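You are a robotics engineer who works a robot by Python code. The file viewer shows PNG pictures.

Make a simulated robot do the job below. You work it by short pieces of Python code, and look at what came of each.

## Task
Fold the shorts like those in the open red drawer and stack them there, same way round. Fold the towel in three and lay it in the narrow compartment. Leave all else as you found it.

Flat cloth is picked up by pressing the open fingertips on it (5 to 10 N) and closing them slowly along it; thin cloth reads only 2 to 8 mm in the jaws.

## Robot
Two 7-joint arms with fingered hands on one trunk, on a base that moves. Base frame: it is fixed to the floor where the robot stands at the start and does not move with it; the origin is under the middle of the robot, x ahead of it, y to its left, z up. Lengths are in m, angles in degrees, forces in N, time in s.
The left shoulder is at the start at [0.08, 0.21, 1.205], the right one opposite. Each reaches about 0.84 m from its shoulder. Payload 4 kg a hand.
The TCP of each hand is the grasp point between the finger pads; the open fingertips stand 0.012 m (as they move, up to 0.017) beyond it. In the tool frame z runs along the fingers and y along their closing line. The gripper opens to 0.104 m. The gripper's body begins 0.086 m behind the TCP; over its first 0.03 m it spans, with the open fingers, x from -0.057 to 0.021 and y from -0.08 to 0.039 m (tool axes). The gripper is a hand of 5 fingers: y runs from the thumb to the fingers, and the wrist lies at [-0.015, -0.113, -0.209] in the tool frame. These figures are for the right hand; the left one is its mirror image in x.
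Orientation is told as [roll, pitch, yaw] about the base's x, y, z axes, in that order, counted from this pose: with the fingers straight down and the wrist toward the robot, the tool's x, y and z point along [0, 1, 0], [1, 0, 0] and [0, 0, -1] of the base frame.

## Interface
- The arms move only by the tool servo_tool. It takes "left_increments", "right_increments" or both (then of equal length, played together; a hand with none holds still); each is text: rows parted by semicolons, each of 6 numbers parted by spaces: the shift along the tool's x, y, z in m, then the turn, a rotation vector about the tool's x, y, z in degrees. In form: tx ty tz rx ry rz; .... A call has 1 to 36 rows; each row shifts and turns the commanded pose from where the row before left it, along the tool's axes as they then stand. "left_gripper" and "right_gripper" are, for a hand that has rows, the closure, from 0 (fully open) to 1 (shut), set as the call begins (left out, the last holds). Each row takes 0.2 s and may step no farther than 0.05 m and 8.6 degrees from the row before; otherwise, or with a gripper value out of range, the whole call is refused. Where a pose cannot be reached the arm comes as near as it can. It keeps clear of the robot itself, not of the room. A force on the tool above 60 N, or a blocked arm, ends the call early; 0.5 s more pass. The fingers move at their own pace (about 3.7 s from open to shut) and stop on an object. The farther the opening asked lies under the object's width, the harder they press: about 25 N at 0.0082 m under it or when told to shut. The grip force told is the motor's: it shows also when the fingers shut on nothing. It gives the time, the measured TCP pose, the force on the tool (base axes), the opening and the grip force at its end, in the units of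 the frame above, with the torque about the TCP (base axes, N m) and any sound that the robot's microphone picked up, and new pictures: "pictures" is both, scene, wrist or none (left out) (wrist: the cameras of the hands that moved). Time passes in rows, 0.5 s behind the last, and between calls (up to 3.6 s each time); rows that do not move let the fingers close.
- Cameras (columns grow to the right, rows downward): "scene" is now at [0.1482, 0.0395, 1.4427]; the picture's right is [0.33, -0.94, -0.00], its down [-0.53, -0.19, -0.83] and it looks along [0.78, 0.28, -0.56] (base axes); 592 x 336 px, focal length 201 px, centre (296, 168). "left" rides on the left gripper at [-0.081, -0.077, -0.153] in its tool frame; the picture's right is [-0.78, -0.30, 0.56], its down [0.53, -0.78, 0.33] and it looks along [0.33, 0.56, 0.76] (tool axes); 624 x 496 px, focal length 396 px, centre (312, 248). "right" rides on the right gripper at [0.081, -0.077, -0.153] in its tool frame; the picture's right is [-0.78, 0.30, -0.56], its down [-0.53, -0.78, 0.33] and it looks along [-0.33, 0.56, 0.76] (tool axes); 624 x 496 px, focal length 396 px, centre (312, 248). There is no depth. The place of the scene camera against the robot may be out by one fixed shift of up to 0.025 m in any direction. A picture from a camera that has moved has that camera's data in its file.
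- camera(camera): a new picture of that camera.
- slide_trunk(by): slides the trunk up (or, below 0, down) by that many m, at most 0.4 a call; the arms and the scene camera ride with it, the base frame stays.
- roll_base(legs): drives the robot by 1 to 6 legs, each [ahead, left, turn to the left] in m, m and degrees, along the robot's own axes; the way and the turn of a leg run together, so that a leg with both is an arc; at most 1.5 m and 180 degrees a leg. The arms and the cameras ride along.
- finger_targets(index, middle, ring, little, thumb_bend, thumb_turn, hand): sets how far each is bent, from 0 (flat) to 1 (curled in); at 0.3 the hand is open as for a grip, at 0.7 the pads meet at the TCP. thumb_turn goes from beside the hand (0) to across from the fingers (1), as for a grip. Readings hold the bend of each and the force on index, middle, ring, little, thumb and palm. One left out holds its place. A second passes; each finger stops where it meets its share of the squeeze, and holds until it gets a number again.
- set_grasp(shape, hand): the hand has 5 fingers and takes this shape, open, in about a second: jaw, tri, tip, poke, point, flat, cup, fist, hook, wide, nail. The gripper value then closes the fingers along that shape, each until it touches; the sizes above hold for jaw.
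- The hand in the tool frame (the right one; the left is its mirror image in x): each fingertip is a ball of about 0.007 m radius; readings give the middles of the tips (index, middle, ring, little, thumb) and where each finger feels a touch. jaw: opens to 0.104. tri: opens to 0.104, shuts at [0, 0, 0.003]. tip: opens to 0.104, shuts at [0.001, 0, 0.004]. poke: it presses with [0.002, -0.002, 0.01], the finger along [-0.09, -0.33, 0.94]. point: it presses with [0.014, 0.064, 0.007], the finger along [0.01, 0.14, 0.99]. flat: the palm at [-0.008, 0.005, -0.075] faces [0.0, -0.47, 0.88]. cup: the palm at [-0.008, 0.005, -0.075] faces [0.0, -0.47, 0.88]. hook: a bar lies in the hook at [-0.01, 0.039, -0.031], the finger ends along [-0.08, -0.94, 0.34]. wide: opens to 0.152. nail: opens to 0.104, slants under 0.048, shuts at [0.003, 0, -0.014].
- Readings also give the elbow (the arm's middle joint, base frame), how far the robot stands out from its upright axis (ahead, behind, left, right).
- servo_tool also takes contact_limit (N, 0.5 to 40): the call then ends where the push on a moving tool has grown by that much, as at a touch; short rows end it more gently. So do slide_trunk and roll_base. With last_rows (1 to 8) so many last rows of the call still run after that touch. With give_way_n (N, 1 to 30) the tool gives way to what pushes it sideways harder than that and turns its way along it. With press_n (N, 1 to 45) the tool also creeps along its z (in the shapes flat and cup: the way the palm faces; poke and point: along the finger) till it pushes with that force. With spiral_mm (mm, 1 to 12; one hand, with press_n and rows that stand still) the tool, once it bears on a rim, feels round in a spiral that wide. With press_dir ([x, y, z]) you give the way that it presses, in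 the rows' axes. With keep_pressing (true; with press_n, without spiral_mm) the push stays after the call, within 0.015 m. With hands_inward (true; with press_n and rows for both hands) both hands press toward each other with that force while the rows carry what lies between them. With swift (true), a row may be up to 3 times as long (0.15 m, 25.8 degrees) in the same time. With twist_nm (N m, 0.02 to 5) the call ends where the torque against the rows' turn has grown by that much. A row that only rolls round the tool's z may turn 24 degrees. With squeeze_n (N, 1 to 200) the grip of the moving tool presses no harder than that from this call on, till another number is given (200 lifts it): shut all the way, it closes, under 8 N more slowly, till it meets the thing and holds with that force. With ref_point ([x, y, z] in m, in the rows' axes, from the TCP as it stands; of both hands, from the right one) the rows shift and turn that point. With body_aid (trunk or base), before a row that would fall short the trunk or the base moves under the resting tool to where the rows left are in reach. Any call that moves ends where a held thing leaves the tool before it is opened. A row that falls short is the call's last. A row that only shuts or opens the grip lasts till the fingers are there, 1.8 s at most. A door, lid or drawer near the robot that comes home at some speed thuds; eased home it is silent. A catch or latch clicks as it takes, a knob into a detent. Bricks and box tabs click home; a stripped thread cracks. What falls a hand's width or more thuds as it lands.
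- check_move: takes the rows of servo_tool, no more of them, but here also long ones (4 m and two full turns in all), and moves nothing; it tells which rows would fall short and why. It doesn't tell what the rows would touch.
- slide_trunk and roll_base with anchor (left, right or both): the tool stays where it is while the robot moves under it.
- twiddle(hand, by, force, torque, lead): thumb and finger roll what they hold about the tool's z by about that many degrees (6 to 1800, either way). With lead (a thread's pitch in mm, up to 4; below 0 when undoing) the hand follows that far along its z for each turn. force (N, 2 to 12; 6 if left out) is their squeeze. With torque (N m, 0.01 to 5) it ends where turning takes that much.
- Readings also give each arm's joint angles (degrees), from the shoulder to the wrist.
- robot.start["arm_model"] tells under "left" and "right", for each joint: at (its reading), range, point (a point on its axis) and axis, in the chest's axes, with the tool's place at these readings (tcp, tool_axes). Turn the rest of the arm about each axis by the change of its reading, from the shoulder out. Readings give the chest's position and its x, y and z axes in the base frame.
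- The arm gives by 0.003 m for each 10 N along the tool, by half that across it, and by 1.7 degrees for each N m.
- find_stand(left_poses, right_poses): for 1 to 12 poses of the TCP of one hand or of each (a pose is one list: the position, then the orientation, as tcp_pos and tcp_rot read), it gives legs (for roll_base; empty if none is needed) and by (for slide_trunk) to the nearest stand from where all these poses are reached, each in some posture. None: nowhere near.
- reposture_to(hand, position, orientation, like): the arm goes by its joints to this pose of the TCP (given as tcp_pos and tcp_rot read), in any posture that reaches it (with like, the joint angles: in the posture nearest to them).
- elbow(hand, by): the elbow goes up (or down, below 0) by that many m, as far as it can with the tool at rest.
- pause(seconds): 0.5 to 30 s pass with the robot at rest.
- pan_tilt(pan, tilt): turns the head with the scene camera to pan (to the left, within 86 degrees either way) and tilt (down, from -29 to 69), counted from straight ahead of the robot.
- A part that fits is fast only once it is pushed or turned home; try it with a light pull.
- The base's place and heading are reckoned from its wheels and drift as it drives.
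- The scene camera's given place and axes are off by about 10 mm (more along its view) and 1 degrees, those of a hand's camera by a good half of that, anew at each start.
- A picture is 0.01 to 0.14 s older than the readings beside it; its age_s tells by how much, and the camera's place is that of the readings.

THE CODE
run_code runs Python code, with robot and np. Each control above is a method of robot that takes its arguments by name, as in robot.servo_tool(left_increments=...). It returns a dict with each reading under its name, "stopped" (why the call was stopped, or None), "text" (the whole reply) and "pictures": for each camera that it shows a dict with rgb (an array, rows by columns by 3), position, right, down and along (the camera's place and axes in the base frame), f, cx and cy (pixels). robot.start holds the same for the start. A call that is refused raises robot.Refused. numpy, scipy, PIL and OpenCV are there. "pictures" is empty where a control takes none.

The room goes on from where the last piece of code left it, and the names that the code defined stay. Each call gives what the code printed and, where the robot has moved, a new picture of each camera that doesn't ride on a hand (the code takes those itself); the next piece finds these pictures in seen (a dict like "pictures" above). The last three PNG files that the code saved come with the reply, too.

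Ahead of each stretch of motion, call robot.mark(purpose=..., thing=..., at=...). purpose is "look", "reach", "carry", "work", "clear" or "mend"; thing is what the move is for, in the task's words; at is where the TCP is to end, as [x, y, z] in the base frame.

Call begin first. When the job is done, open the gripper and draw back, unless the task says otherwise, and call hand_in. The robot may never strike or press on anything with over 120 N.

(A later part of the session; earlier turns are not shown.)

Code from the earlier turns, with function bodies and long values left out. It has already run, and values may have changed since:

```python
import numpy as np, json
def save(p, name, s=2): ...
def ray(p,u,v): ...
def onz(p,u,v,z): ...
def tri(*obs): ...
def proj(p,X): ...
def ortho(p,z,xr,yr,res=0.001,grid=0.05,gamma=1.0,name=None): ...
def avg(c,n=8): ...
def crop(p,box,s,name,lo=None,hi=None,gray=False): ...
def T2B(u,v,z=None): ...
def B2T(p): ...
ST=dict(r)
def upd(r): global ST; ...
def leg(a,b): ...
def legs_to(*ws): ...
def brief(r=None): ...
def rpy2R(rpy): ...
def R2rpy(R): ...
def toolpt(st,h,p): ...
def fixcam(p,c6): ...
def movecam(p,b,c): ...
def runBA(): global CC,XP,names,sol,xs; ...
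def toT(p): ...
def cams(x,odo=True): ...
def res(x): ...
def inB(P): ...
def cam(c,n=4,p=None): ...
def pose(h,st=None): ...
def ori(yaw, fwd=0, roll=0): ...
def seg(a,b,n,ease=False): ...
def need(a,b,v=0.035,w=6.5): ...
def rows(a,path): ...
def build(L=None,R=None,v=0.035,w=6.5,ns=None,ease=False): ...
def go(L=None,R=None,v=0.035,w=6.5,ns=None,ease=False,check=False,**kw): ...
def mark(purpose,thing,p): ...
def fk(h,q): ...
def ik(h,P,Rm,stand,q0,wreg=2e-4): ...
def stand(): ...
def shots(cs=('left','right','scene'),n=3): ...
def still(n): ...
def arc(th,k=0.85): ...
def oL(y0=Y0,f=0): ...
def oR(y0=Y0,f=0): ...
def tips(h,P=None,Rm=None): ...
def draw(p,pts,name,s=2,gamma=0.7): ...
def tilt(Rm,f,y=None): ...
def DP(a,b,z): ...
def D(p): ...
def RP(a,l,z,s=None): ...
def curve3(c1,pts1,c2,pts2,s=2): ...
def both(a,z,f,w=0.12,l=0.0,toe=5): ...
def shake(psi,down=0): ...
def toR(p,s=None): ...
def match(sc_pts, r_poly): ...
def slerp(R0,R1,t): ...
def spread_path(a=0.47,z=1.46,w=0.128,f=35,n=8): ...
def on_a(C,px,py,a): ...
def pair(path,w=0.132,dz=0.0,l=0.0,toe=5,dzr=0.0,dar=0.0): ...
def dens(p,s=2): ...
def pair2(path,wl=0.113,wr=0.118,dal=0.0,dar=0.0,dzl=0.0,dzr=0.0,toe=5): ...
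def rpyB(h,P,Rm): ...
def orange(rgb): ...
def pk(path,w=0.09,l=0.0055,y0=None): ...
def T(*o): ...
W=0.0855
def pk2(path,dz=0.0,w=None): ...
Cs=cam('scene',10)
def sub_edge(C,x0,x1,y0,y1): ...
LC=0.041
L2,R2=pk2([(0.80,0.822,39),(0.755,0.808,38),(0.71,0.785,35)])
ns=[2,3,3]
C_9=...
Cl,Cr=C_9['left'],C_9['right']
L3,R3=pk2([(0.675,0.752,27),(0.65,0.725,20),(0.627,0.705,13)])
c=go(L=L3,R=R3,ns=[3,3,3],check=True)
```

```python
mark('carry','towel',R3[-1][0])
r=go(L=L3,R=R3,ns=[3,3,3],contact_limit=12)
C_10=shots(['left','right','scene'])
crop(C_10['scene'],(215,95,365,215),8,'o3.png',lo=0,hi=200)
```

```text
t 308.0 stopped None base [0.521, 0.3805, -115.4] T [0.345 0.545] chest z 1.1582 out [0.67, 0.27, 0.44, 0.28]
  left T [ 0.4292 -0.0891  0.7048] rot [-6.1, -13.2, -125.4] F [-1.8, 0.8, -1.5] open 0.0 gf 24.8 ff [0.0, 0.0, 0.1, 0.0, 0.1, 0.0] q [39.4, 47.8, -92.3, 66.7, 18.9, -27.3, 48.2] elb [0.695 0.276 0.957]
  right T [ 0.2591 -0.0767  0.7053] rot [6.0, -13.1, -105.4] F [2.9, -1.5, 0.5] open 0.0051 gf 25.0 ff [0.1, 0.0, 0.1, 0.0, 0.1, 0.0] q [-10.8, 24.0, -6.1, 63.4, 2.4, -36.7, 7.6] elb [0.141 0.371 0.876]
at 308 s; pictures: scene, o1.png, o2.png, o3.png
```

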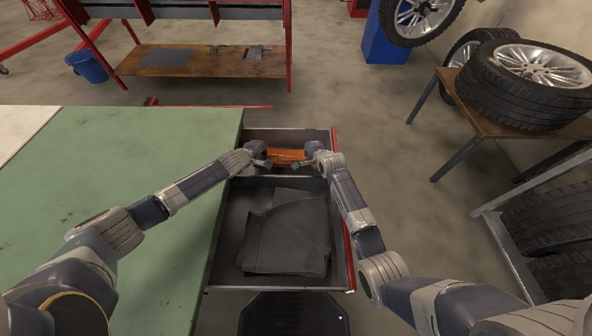

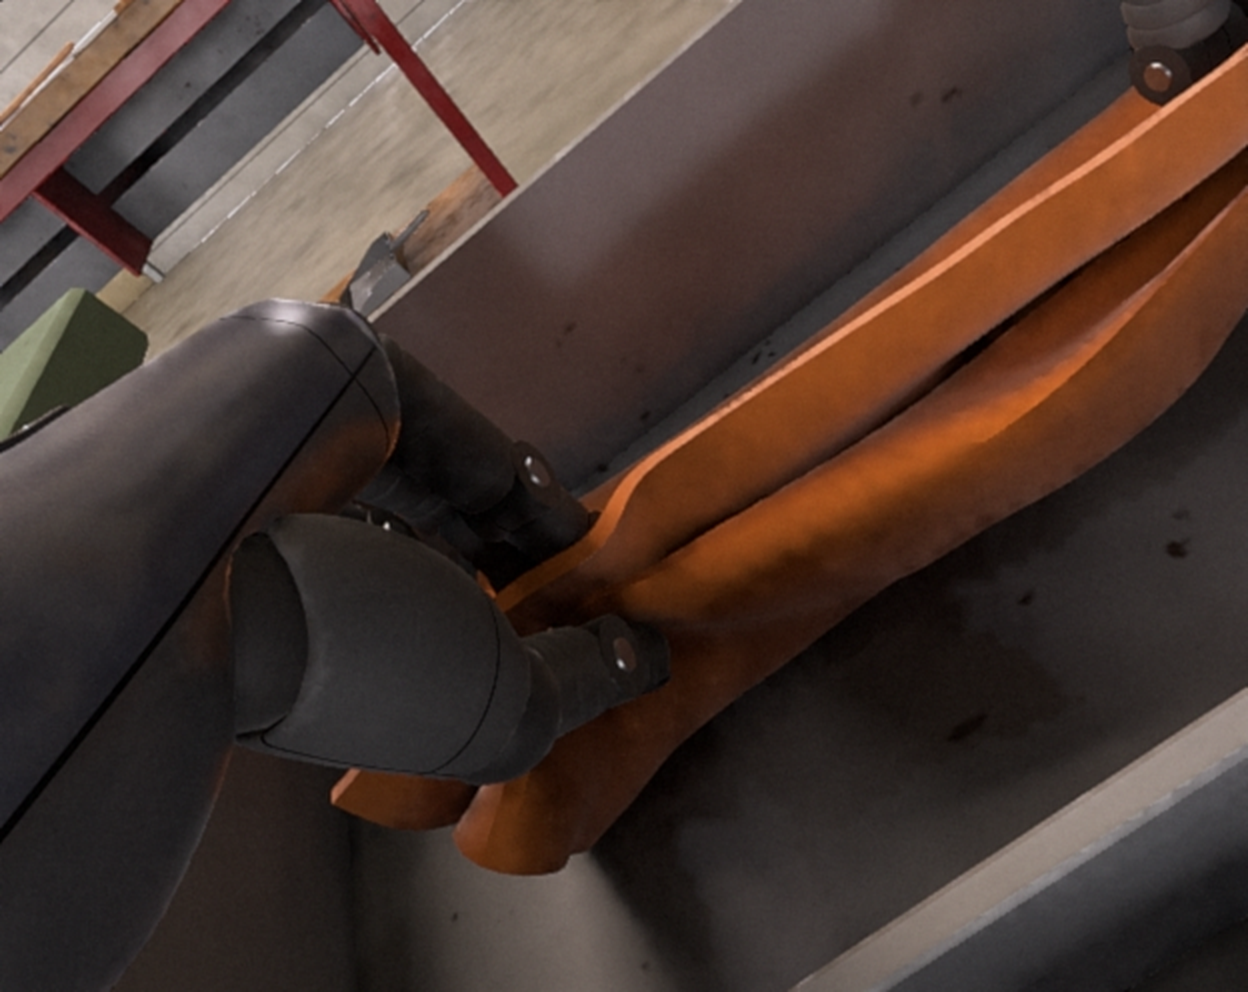

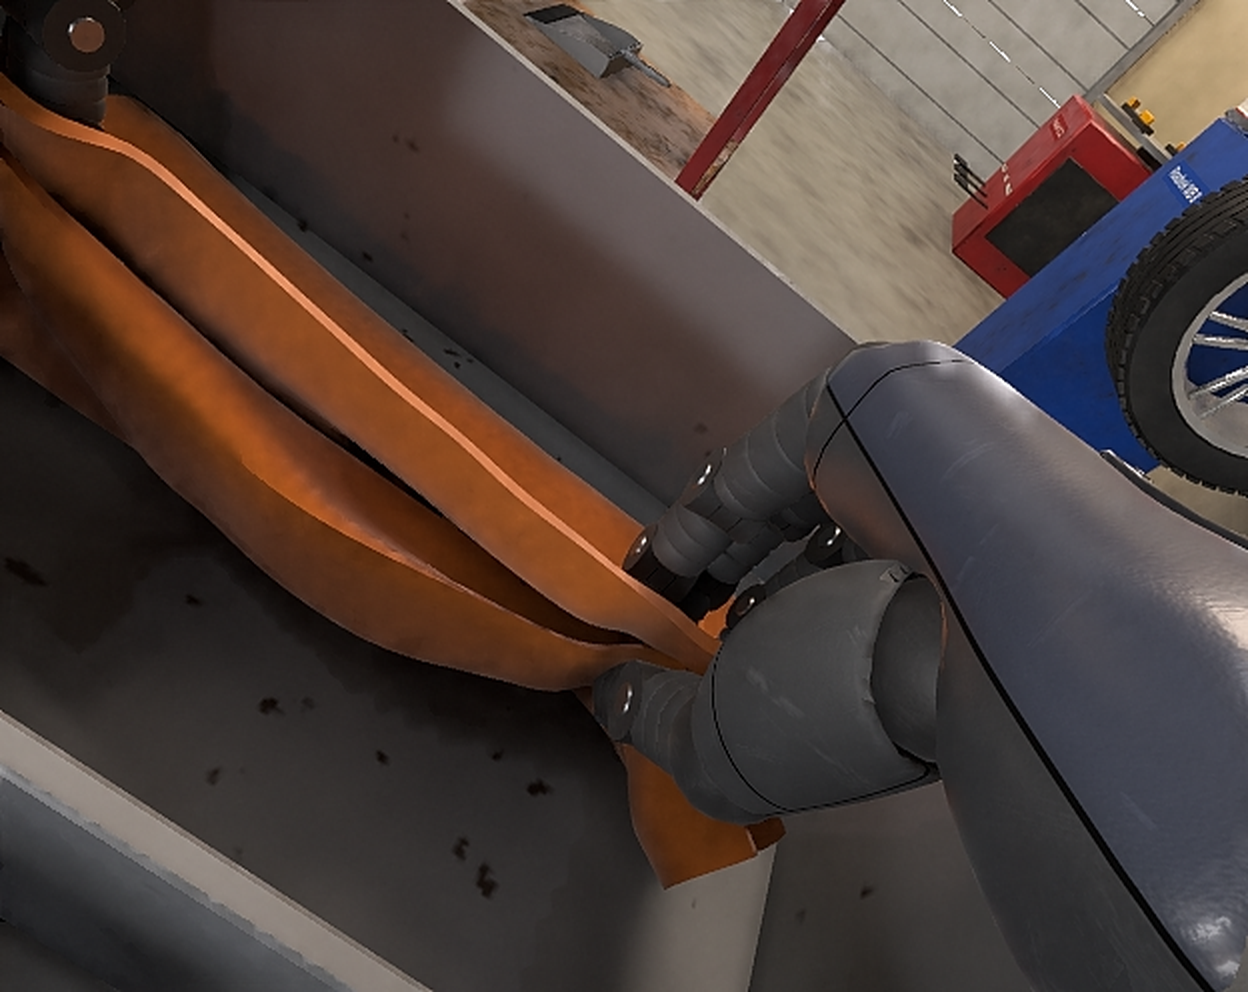

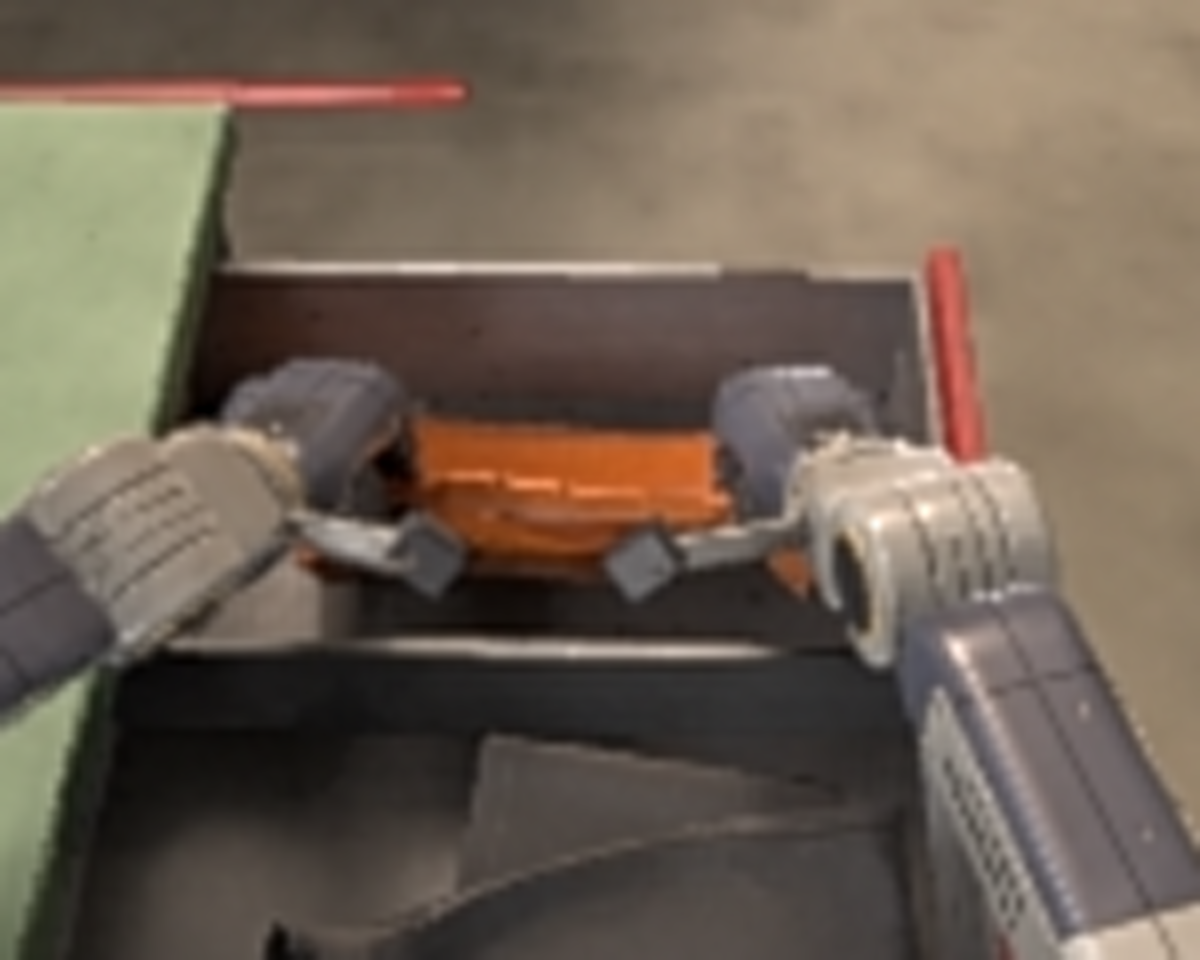

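```python
Cl,Cr=C_10['left'],C_10['right']; Cs=cam('scene',10)
print('spot',T((Cl,645/2,415/2),(Cr,367/2,256/2)),T((Cl,762/2,355/2),(Cr,455/2,356/2)),T((Cl,1177/2,548/2),(Cr,538/2,787/2)),T((Cl,1025/2,599/2),(Cr,382/2,757/2)),T((Cl,965/2,730/2),(Cr,268/2,705/2)))
for z in (0.655,0.665,0.675):
    print(z,'S',[toR(onz(Cs,215+x/8,95+y/8,z)) for x,y in [(430,420),(565,428),(700,432)]],'R',[toR(onz(Cr,x/2,y/2,z)) for x,y in [(135,98),(300,250),(500,415),(640,525)]],'L',[toR(onz(Cl,x/2,y/2,z)) for x,y in [(585,495),(900,265),(1130,92)]])
for z in (0.705,0.715,0.725):
    print(z,'div far edge',[toR(onz(Cl,x/2,y/2,z)) for x,y in [(790,990),(1247,688)]],[toR(onz(Cr,x/2,y/2,z)) for x,y in [(0,712),(430,990)]], toR(onz(Cs,215+565/8,95+643/8,z)))
print('far foot',[toR(onz(Cl,x/2,y/2,0.645)) for x,y in [(600,465),(1100,72)]],[toR(onz(Cr,x/2,y/2,0.645)) for x,y in [(240,180),(660,497)]])
print('far top',[toR(onz(Cl,x/2,y/2,0.748)) for x,y in [(375,322),(735,3)]],[toR(onz(Cr,x/2,y/2,0.748)) for x,y in [(455,3),(850,345)]])
print('back wall foot',[toR(onz(Cl,x/2,y/2,0.645)) for x,y in [(352,830),(352,980)]],'front foot',[toR(onz(Cr,x/2,y/2,0.645)) for x,y in [(775,850),(748,990)]])
```

```text
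spot (array([0.741, 0.094, 0.659]), [0.0003, 0.0003]) (array([0.733, 0.047, 0.654]), [0.0006, 0.0006]) (array([ 0.702, -0.082,  0.456]), [0.0305, 0.0305]) (array([ 0.84 , -0.05 ,  0.169]), [0.0121, 0.0121]) (array([0.851, 0.057, 0.053]), [0.0092, 0.0092])
0.655 S [array([0.73 , 0.124, 0.655]), array([0.725, 0.047, 0.655]), array([ 0.724, -0.029,  0.655])] R [array([0.737, 0.186, 0.655]), array([0.726, 0.11 , 0.655]), array([0.722, 0.021, 0.655]), array([ 0.721, -0.043,  0.655])] L [array([0.731, 0.129, 0.655]), array([ 0.722, -0.006,  0.655]), array([ 0.719, -0.094,  0.655])]
0.665 S [array([0.722, 0.122, 0.665]), array([0.717, 0.046, 0.665]), array([ 0.715, -0.029,  0.665])] R [array([0.724, 0.176, 0.665]), array([0.715, 0.104, 0.665]), array([0.711, 0.02 , 0.665]), array([ 0.71 , -0.041,  0.665])] L [array([0.719, 0.126, 0.665]), array([ 0.71 , -0.001,  0.665]), array([ 0.707, -0.084,  0.665])]
0.675 S [array([0.713, 0.121, 0.675]), array([0.709, 0.046, 0.675]), array([ 0.707, -0.029,  0.675])] R [array([0.712, 0.166, 0.675]), array([0.703, 0.099, 0.675]), array([0.699, 0.019, 0.675]), array([ 0.699, -0.038,  0.675])] L [array([0.706, 0.124, 0.675]), array([0.698, 0.004, 0.675]), array([ 0.695, -0.074,  0.675])]
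0.705 div far edge [array([0.545, 0.123, 0.705]), array([0.545, 0.045, 0.705])] [array([0.546, 0.042, 0.705]), array([ 0.546, -0.035,  0.705])] [0.551 0.039 0.705]
0.715 div far edge [array([0.542, 0.12 , 0.715]), array([0.542, 0.048, 0.715])] [array([0.543, 0.039, 0.715]), array([ 0.543, -0.032,  0.715])] [0.544 0.038 0.715]
0.725 div far edge [array([0.539, 0.117, 0.725]), array([0.539, 0.051, 0.725])] [array([0.54 , 0.036, 0.725]), array([ 0.54 , -0.029,  0.725])] [0.538 0.037 0.725]
far foot [array([0.753, 0.12 , 0.645]), array([ 0.749, -0.109,  0.645])] [array([0.749, 0.15 , 0.645]), array([ 0.754, -0.048,  0.645])]
far top [array([0.747, 0.139, 0.748]), array([ 0.751, -0.003,  0.748])] [array([0.75 , 0.102, 0.748]), array([ 0.745, -0.054,  0.748])]
back wall foot [array([0.679, 0.261, 0.645]), array([0.63 , 0.266, 0.645])] front foot [array([ 0.648, -0.134,  0.645]), array([ 0.605, -0.134,  0.645])]
at 308 s; pictures: none, as the robot has not moved
```

```python
L4,R4=pk2([(0.639,0.694,13)])
mark('carry','towel',R4[-1][0])
r=go(L=L4,R=R4,ns=[3],contact_limit=12)
c1=cam('right',1); c2=cam('left',1)
crop(c1,(0,0,624,496),2,'o2.png'); crop(c2,(0,0,624,496),2,'o1.png')
Cs=cam('scene',6); crop(Cs,(215,95,365,215),8,'o3.png',lo=0,hi=200)
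```

```text
t 309.2 stopped None base [0.521, 0.3805, -115.4] T [0.345 0.545] chest z 1.1586 out [0.68, 0.27, 0.43, 0.28]
  left T [ 0.4281 -0.1012  0.6942] rot [-5.8, -13.1, -125.0] F [-4.0, 1.8, -0.7] open 0.0 gf 25.5 ff [0.0, 0.0, 0.1, 0.0, 0.1, 0.0] q [35.7, 48.1, -90.9, 61.5, 19.5, -25.1, 48.4] elb [0.684 0.266 0.959]
  right T [ 0.2573 -0.0894  0.6943] rot [6.0, -13.1, -105.3] F [3.3, -0.7, 1.3] open 0.0051 gf 24.9 ff [0.1, 0.0, 0.0, 0.1, 0.0, 0.1] q [-9.0, 26.6, -8.8, 57.8, 3.8, -33.5, 7.7] elb [0.138 0.359 0.882]
at 309 s; pictures: scene, o2.png, o1.png, o3.png
```

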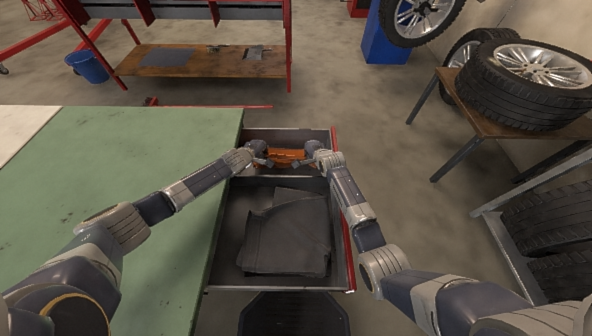

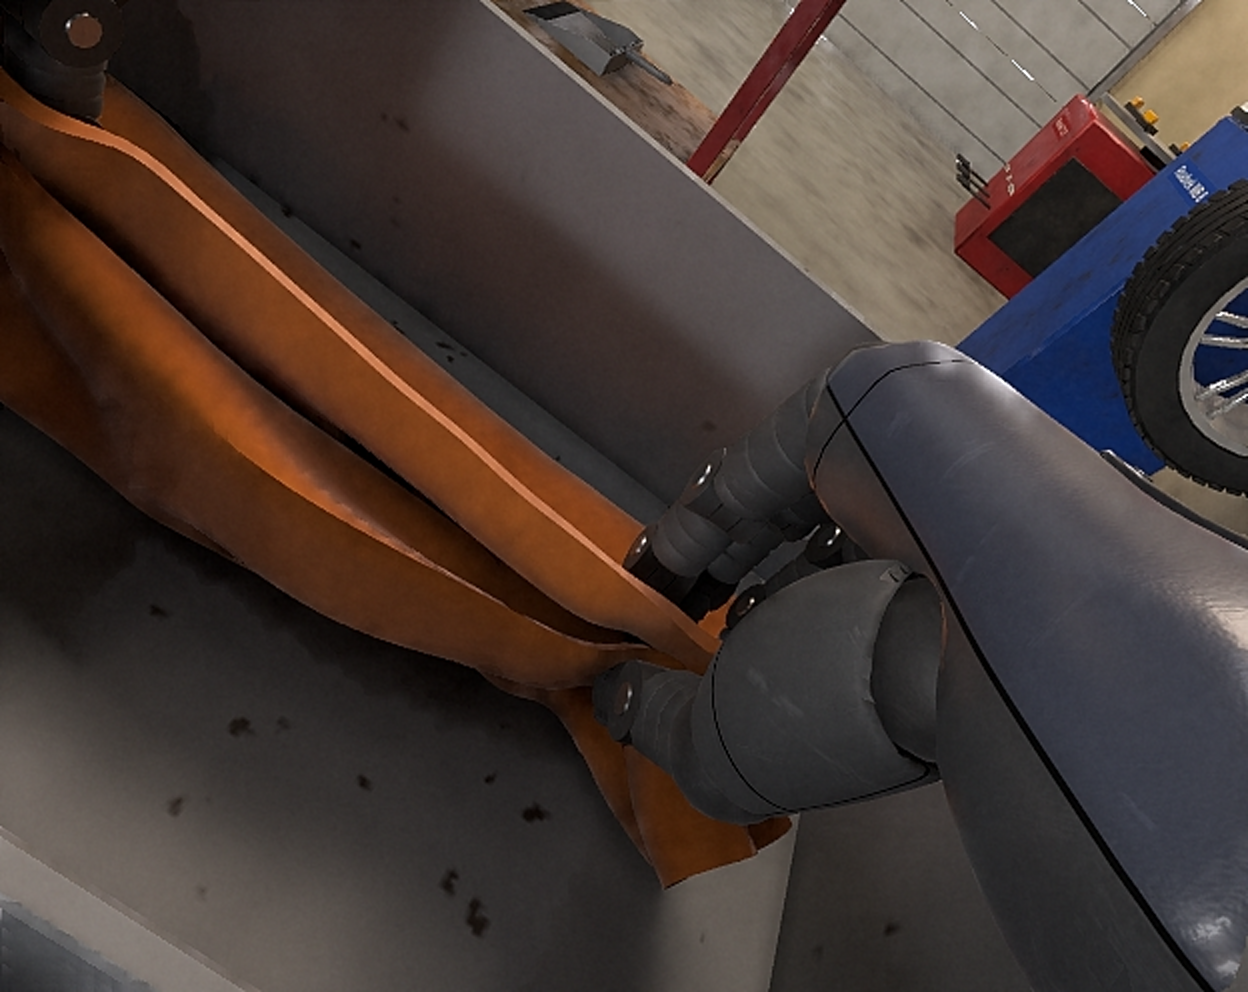

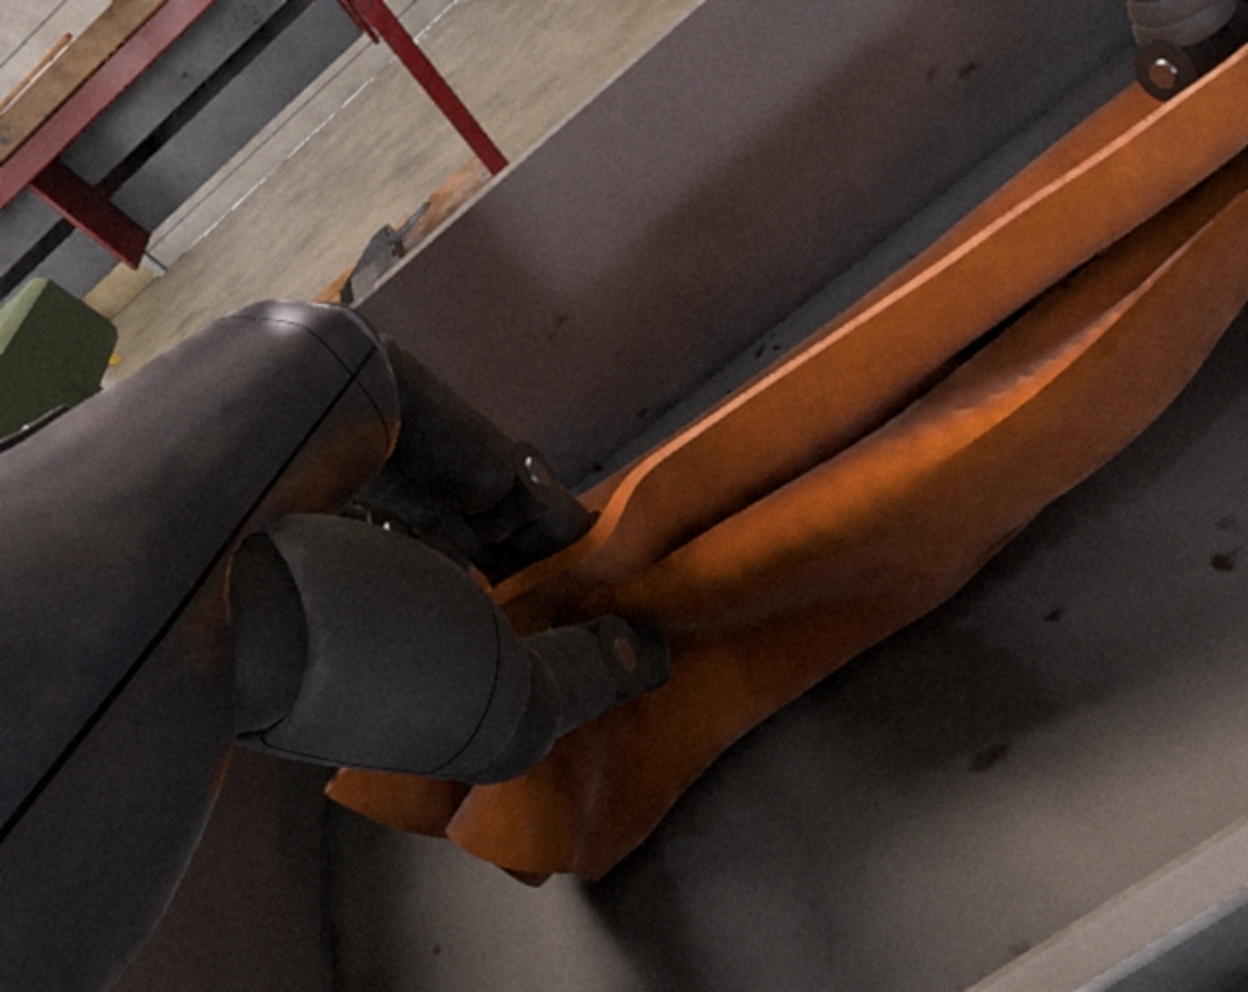

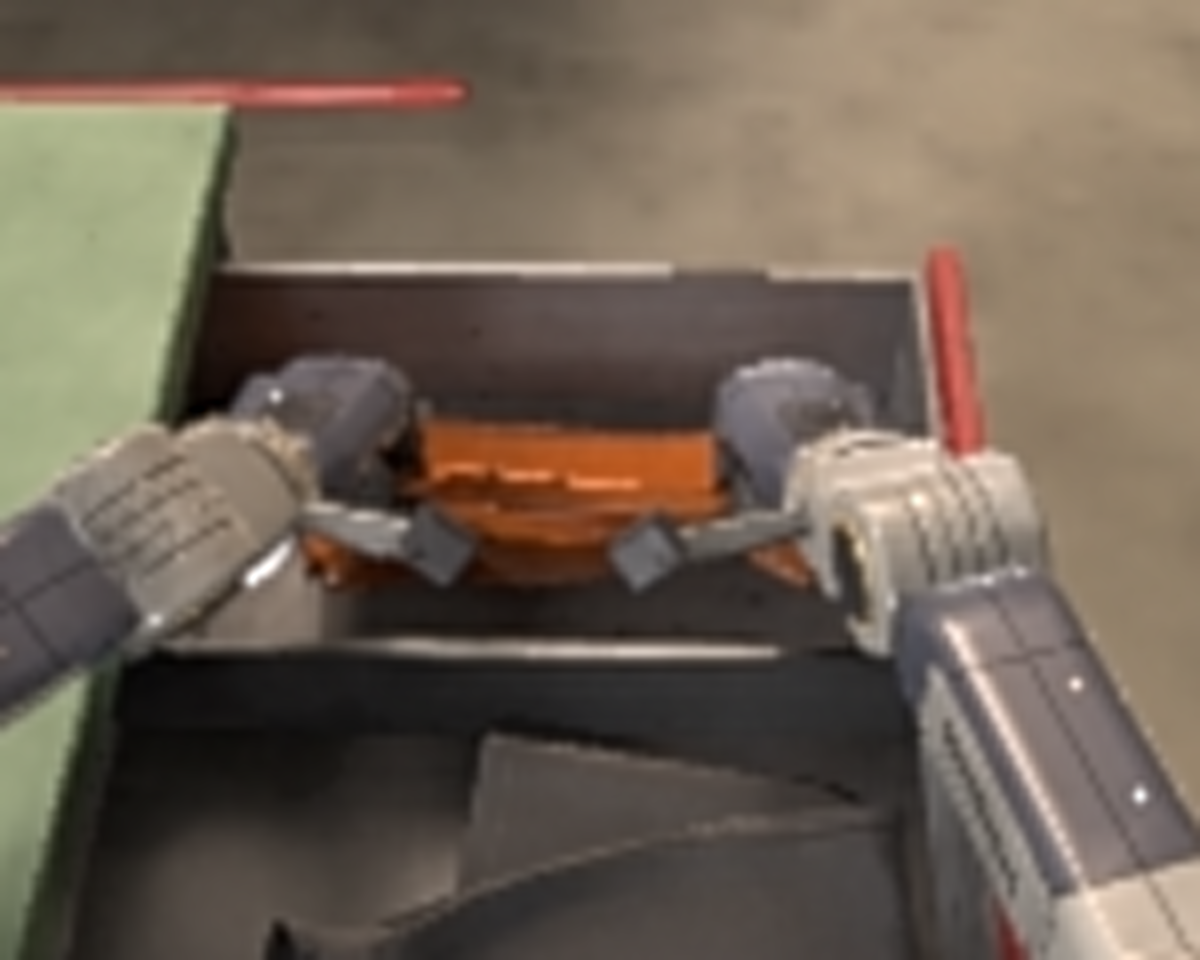

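```python
L5,R5=pk2([(0.632,0.697,13),(0.624,0.702,13),(0.619,0.72,13),(0.616,0.742,13)])
mark('clear','towel',R5[-1][0])
r=go(L=L5,R=R5,ns=[3,4,3,3],left_gripper=0.42,right_gripper=0.42)
C_11=shots(['left','right','scene'])
crop(C_11['scene'],(215,95,365,215),8,'o3.png',lo=0,hi=200)
```

```text
t 312.1 stopped None base [0.521, 0.3805, -115.4] T [0.345 0.545] chest z 1.1587 out [0.68, 0.27, 0.46, 0.28]
  left T [ 0.4302 -0.0788  0.7422] rot [-5.9, -12.5, -125.0] F [0.0, -0.2, -1.0] open 0.0609 gf 0.0 ff [0.1, 0.0, 0.1, 0.1, 0.1, 0.0] q [42.7, 50.3, -92.8, 75.3, 21.2, -34.5, 47.8] elb [0.71  0.277 0.968]
  right T [ 0.2583 -0.0673  0.7425] rot [6.0, -12.6, -105.4] F [1.1, 1.3, 1.2] open 0.0598 gf 0.1 ff [0.0, 0.0, 0.1, 0.0, 0.0, 0.1] q [-8.9, 23.2, -8.6, 71.9, 2.7, -44.7, 8.7] elb [0.136 0.375 0.875]
at 312 s; pictures: scene, o1.png, o2.png, o3.png
```

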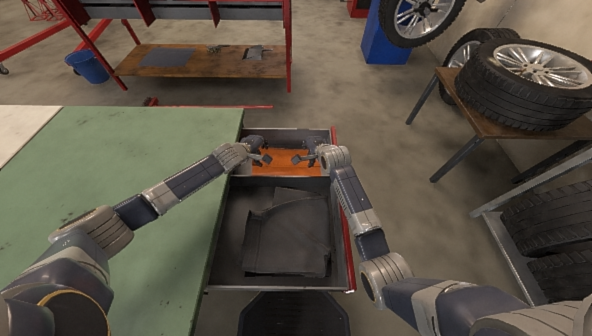

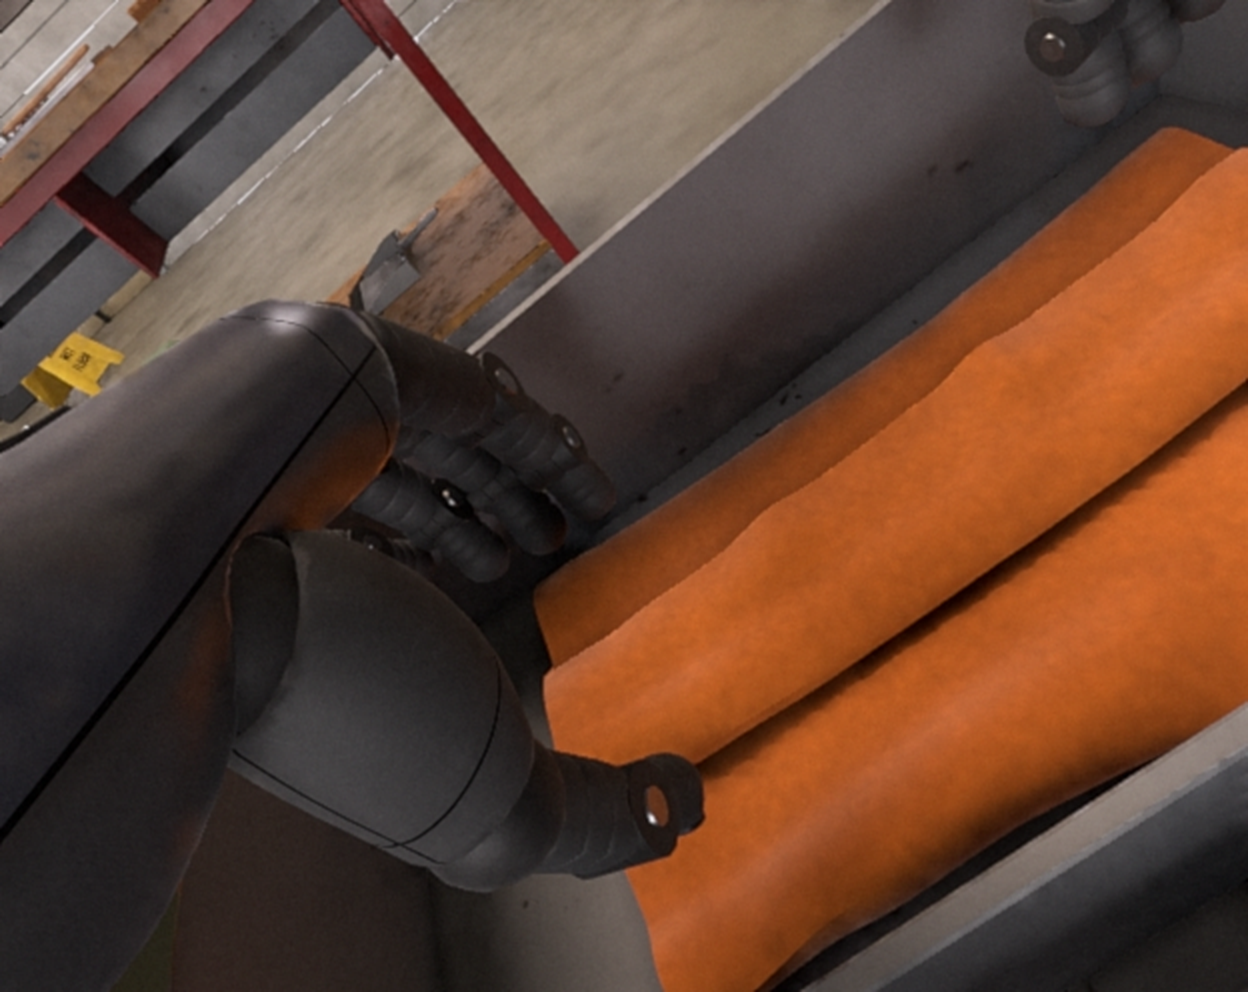

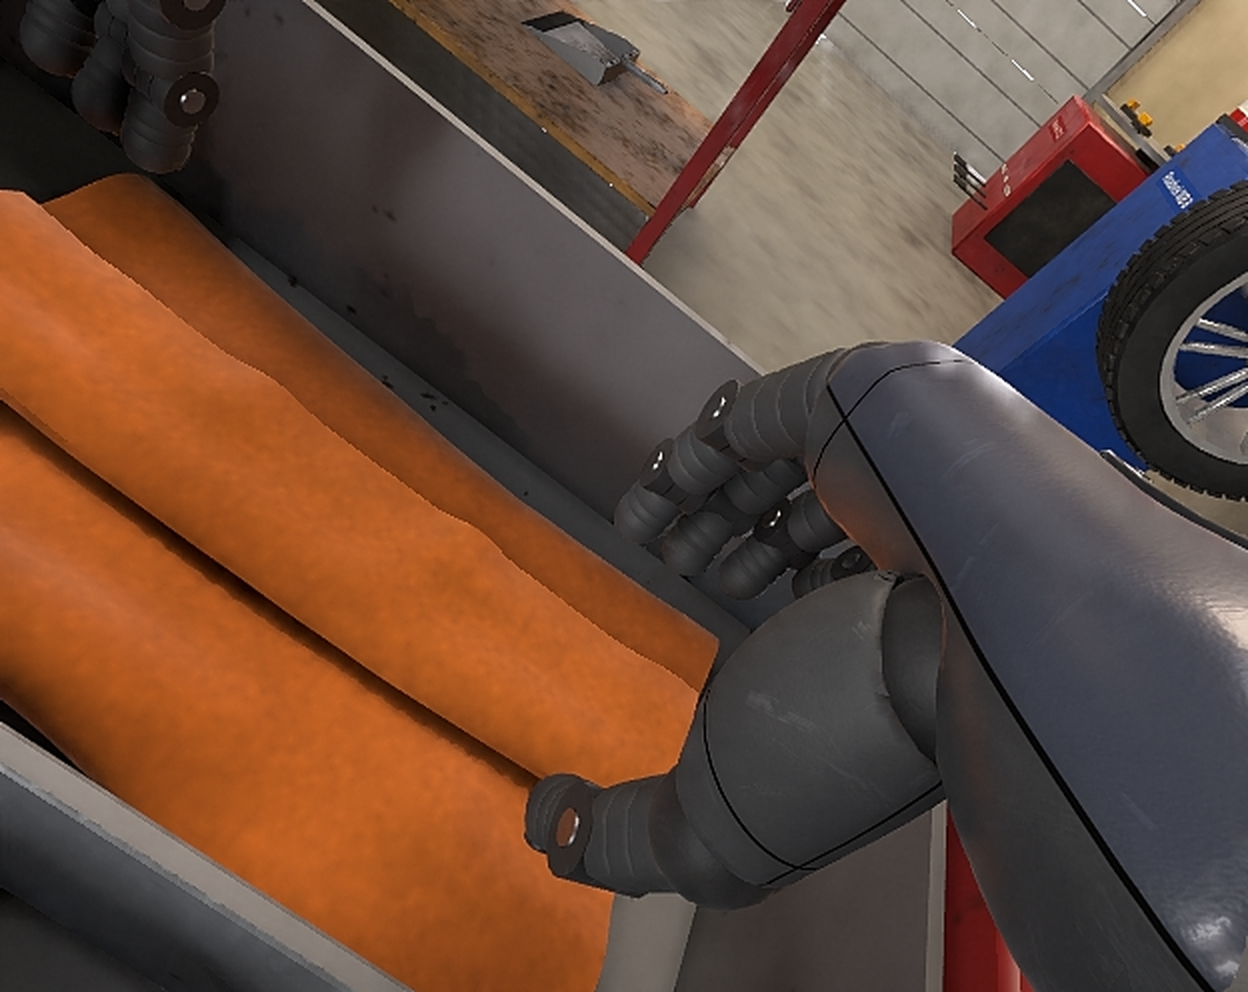

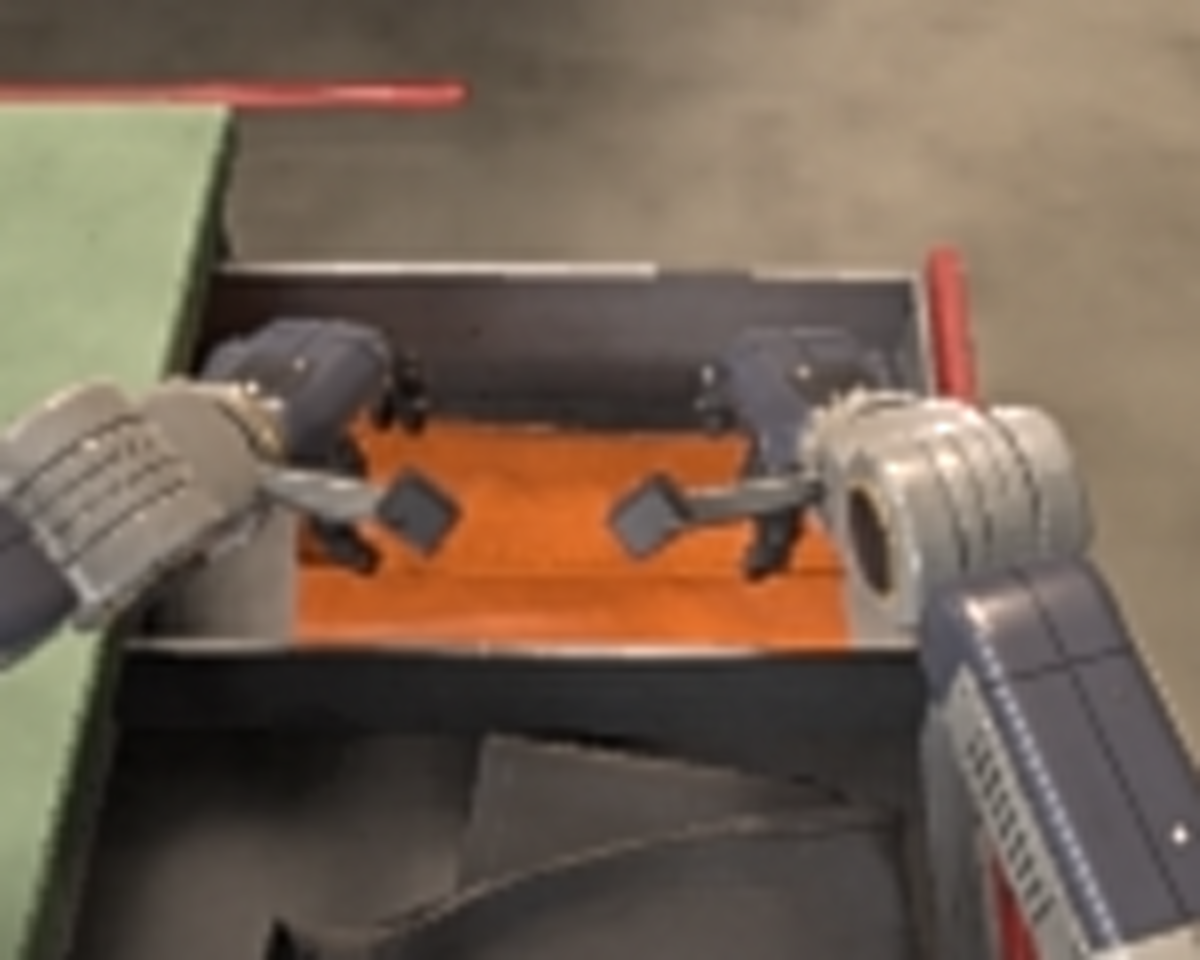

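```python
Cl=cam('left',3); Cr=cam('right',3); Cs=cam('scene',8)
print('edge L corner',T((Cl,548/2,672/2),(Cr,20/2,192/2)))
print('kink1',T((Cl,778/2,502/2),(Cr,262/2,373/2)))
print('kink2',T((Cl,975/2,348/2),(Cr,470/2,522/2)))
print('R corner',T((Cl,1240/2,150/2),(Cr,700/2,695/2)))
print('far fold L',T((Cl,535/2,590/2),(Cr,138/2,174/2)),'far fold R',T((Cl,1165/2,127/2),(Cr,719/2,640/2)))
for z in (0.67,0.68,0.69):
    print(z,'loop',[toR(onz(Cl,x/2,y/2,z)) for x,y in [(700,765),(1000,563),(1247,380)]],[toR(onz(Cr,x/2,y/2,z)) for x,y in [(0,402),(300,622),(535,778)]],toR(onz(Cs,215+565/8,95+570/8,z)))
for z in (0.66,0.67):
    print(z,'near fold',[toR(onz(Cl,x/2,y/2,z)) for x,y in [(765,990),(950,870),(1120,775)]],[toR(onz(Cr,x/2,y/2,z)) for x,y in [(0,700),(70,765)]])
    print(z,'ends',[toR(onz(Cl,x/2,y/2,z)) for x,y in [(628,872),(660,990)]],[toR(onz(Cr,x/2,y/2,z)) for x,y in [(614,900),(598,990)]])
print([np.round(toR(t),3) for t in tips('left')]); print([np.round(toR(t),3) for t in tips('right')])
crop(Cl,(240,50,624,496),3,'o1.png',lo=0,hi=200); crop(Cr,(0,70,400,496),3,'o2.png',lo=0,hi=200)
```

```text
edge L corner (array([0.673, 0.174, 0.679]), [0.0002, 0.0002])
kink1 (array([0.655, 0.077, 0.698]), [0.0008, 0.0008])
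kink2 (array([0.663, 0.004, 0.691]), [0.001, 0.001])
R corner (array([ 0.676, -0.096,  0.676]), [0.0013, 0.0013])
far fold L (array([0.715, 0.17 , 0.674]), [0.0002, 0.0002]) far fold R (array([ 0.702, -0.096,  0.677]), [0.0012, 0.0012])
0.67 loop [array([0.617, 0.142, 0.67 ]), array([0.613, 0.041, 0.67 ]), array([ 0.615, -0.036,  0.67 ])] [array([0.617, 0.123, 0.67 ]), array([0.615, 0.025, 0.67 ]), array([ 0.618, -0.057,  0.67 ])] [0.618 0.043 0.67 ]
0.68 loop [array([0.611, 0.139, 0.68 ]), array([0.608, 0.043, 0.68 ]), array([ 0.609, -0.031,  0.68 ])] [array([0.612, 0.117, 0.68 ]), array([0.61 , 0.024, 0.68 ]), array([ 0.612, -0.054,  0.68 ])] [0.611 0.042 0.68 ]
0.69 loop [array([0.605, 0.136, 0.69 ]), array([0.602, 0.045, 0.69 ]), array([ 0.603, -0.025,  0.69 ])] [array([0.606, 0.111, 0.69 ]), array([0.604, 0.023, 0.69 ]), array([ 0.607, -0.052,  0.69 ])] [0.604 0.041 0.69 ]
0.66 near fold [array([0.562, 0.155, 0.66 ]), array([0.561, 0.1  , 0.66 ]), array([0.558, 0.055, 0.66 ])] [array([0.562, 0.064, 0.66 ]), array([0.559, 0.043, 0.66 ])]
0.66 ends [array([0.608, 0.18 , 0.66 ]), array([0.576, 0.182, 0.66 ])] [array([ 0.606, -0.099,  0.66 ]), array([ 0.583, -0.103,  0.66 ])]
0.67 near fold [array([0.559, 0.152, 0.67 ]), array([0.558, 0.099, 0.67 ]), array([0.556, 0.057, 0.67 ])] [array([0.559, 0.062, 0.67 ]), array([0.556, 0.041, 0.67 ])]
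0.67 ends [array([0.603, 0.175, 0.67 ]), array([0.572, 0.178, 0.67 ])] [array([ 0.601, -0.094,  0.67 ]), array([ 0.579, -0.099,  0.67 ])]
[array([0.652, 0.115, 0.746]), array([0.655, 0.132, 0.745]), array([0.658, 0.149, 0.747]), array([0.661, 0.163, 0.758]), array([0.58 , 0.132, 0.731])]
[array([ 0.652, -0.033,  0.748]), array([ 0.655, -0.049,  0.745]), array([ 0.659, -0.066,  0.748]), array([ 0.661, -0.081,  0.758]), array([ 0.581, -0.051,  0.731])]
at 312 s; pictures: o1.png, o2.png
```

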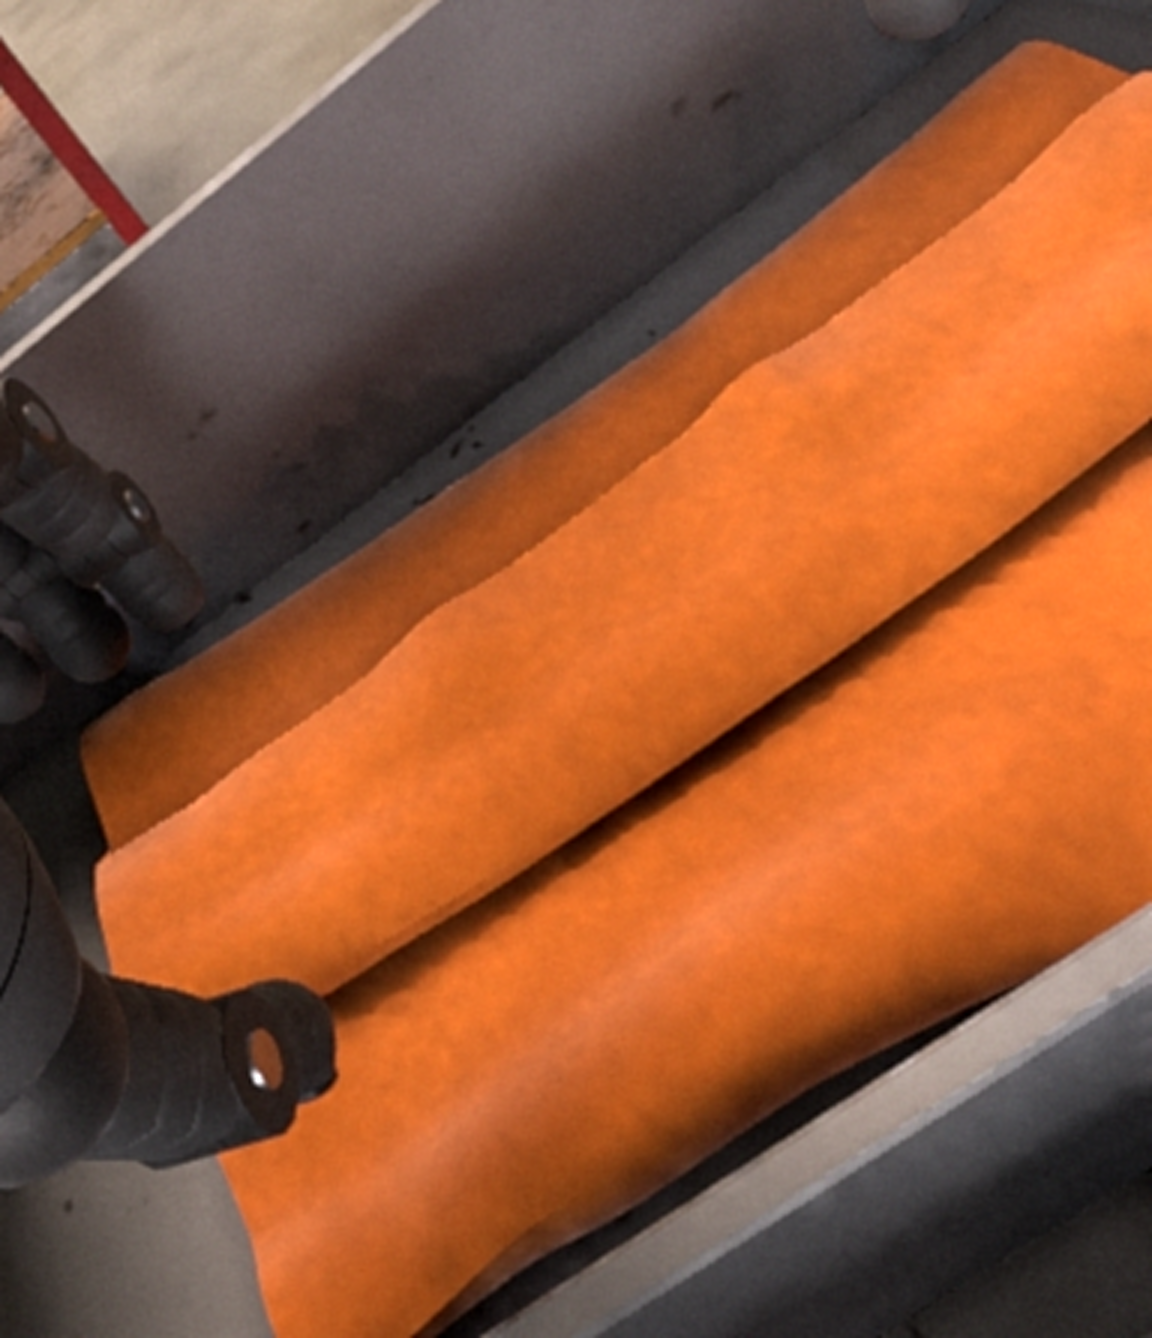

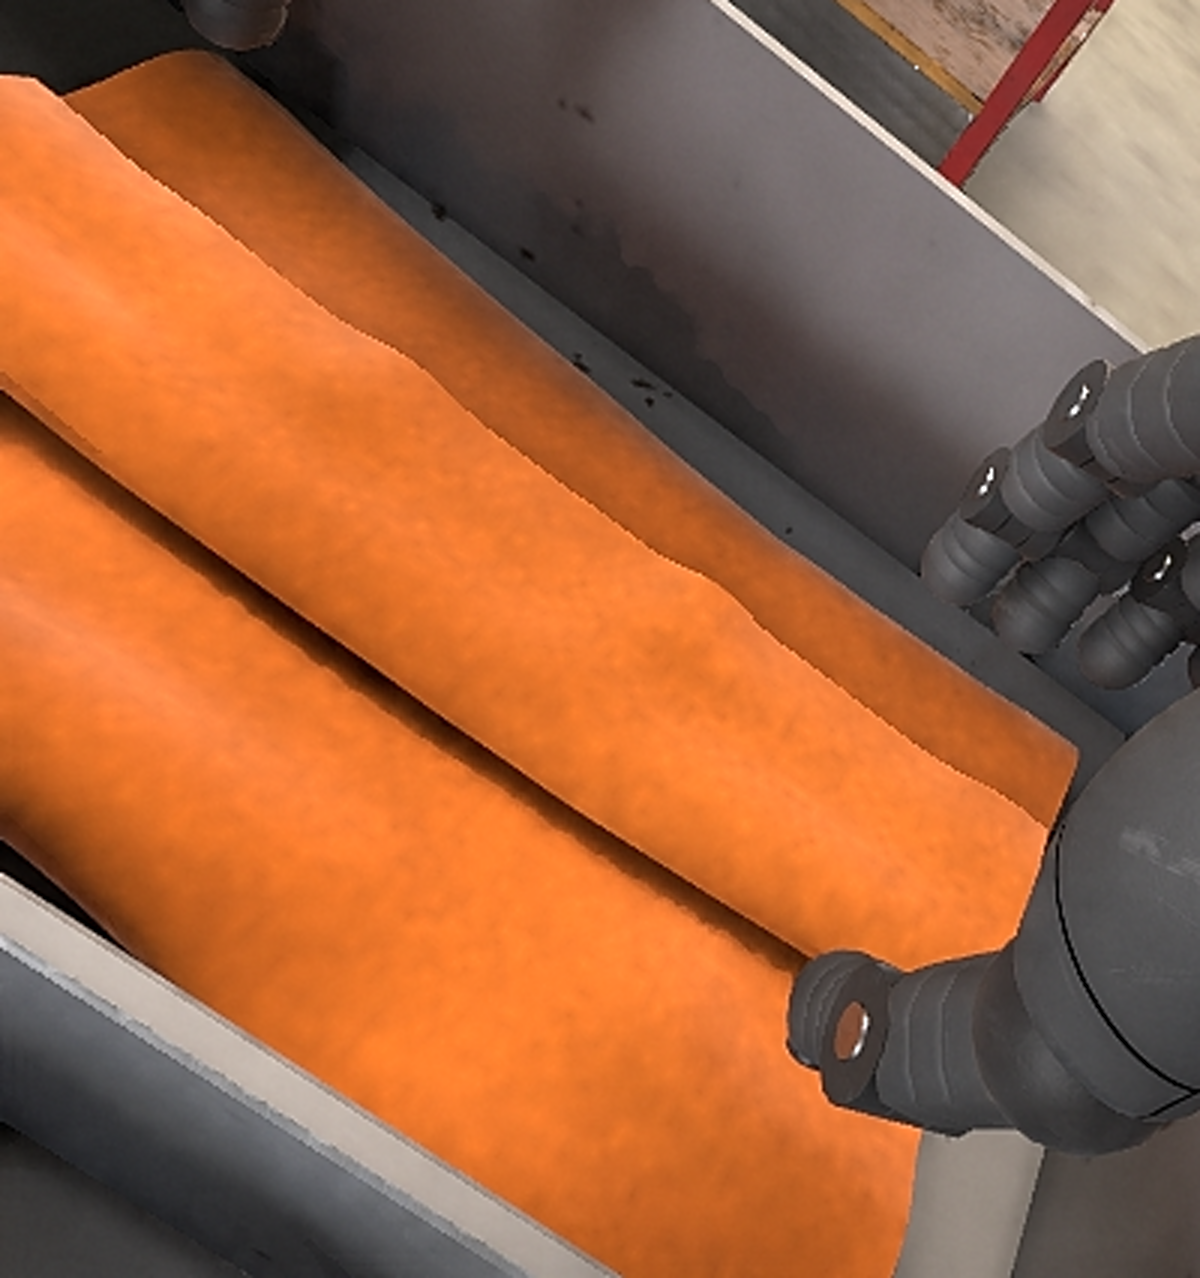

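```python
mark('mend','towel',RP(0.651,LC-W,0.683))
r=upd(robot.finger_targets(hand='left',thumb_turn=0.0,thumb_bend=0.3)); 
r=upd(robot.finger_targets(hand='right',thumb_turn=0.0,thumb_bend=0.3)); brief()
print(ST['left_fingertips'],ST['right_fingertips'])
L6,R6=pk2([(0.647,0.715,5),(0.651,0.683,3)])
print([np.round(toR(t),3) for t in tips('left',*L6[-1])]); print([np.round(toR(t),3) for t in tips('right',*R6[-1])])
c=go(L=L6,R=R6,ns=[3,3],check=True)
C_12=shots(['left','right'])
```

```text
t 314.7 stopped None base [0.521, 0.3805, -115.4] T [0.345 0.545] chest z 1.1587 out [0.68, 0.27, 0.46, 0.28]
  left T [ 0.4305 -0.0789  0.7421] rot [-5.9, -12.5, -125.0] F [0.0, 0.0, -0.9] open 0.1132 gf 0.2 ff [0.1, 0.0, 0.1, 0.0, 0.0, 0.1] q [42.8, 50.3, -92.8, 75.3, 21.4, -34.5, 47.7] elb [0.711 0.278 0.968]
  right T [ 0.2584 -0.0674  0.7423] rot [6.0, -12.6, -105.4] F [1.2, 1.3, 1.2] open 0.0908 gf 0.0 ff [0.0, 0.0, 0.0, 0.0, 0.0, 0.0] q [-8.9, 23.2, -8.6, 71.8, 2.7, -44.7, 8.6] elb [0.136 0.375 0.875]
[[-0.0059, 0.0371, 0.0048], [0.0113, 0.037, 0.0041], [0.0289, 0.0375, 0.0004], [0.0418, 0.04, -0.0115], [-0.0916, -0.0476, -0.0414]] [[0.0053, 0.0375, 0.0034], [-0.0112, 0.0366, 0.004], [-0.0282, 0.0385, -0.0003], [-0.0421, 0.0396, -0.0115], [0.0482, -0.0601, -0.0079]]
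[array([0.687, 0.114, 0.681]), array([0.69 , 0.131, 0.68 ]), array([0.693, 0.148, 0.682]), array([0.697, 0.162, 0.692]), array([0.587, 0.05 , 0.731])]
[array([ 0.687, -0.032,  0.682]), array([ 0.689, -0.049,  0.68 ]), array([ 0.694, -0.065,  0.682]), array([ 0.697, -0.08 ,  0.692]), array([ 0.583, -0.009,  0.693])]
every row is in reach
left fingertips at the last pose, as now bent (base frame): [[0.329, -0.289, 0.682], [0.343, -0.299, 0.68], [0.356, -0.31, 0.682], [0.368, -0.32, 0.693], [0.314, -0.172, 0.731]]
right fingertips at the last pose, as now bent (base frame): [[0.198, -0.226, 0.681], [0.182, -0.222, 0.679], [0.165, -0.218, 0.682], [0.15, -0.216, 0.692], [0.262, -0.142, 0.691]]
at 315 s; pictures: scene, o1.png, o2.png
```

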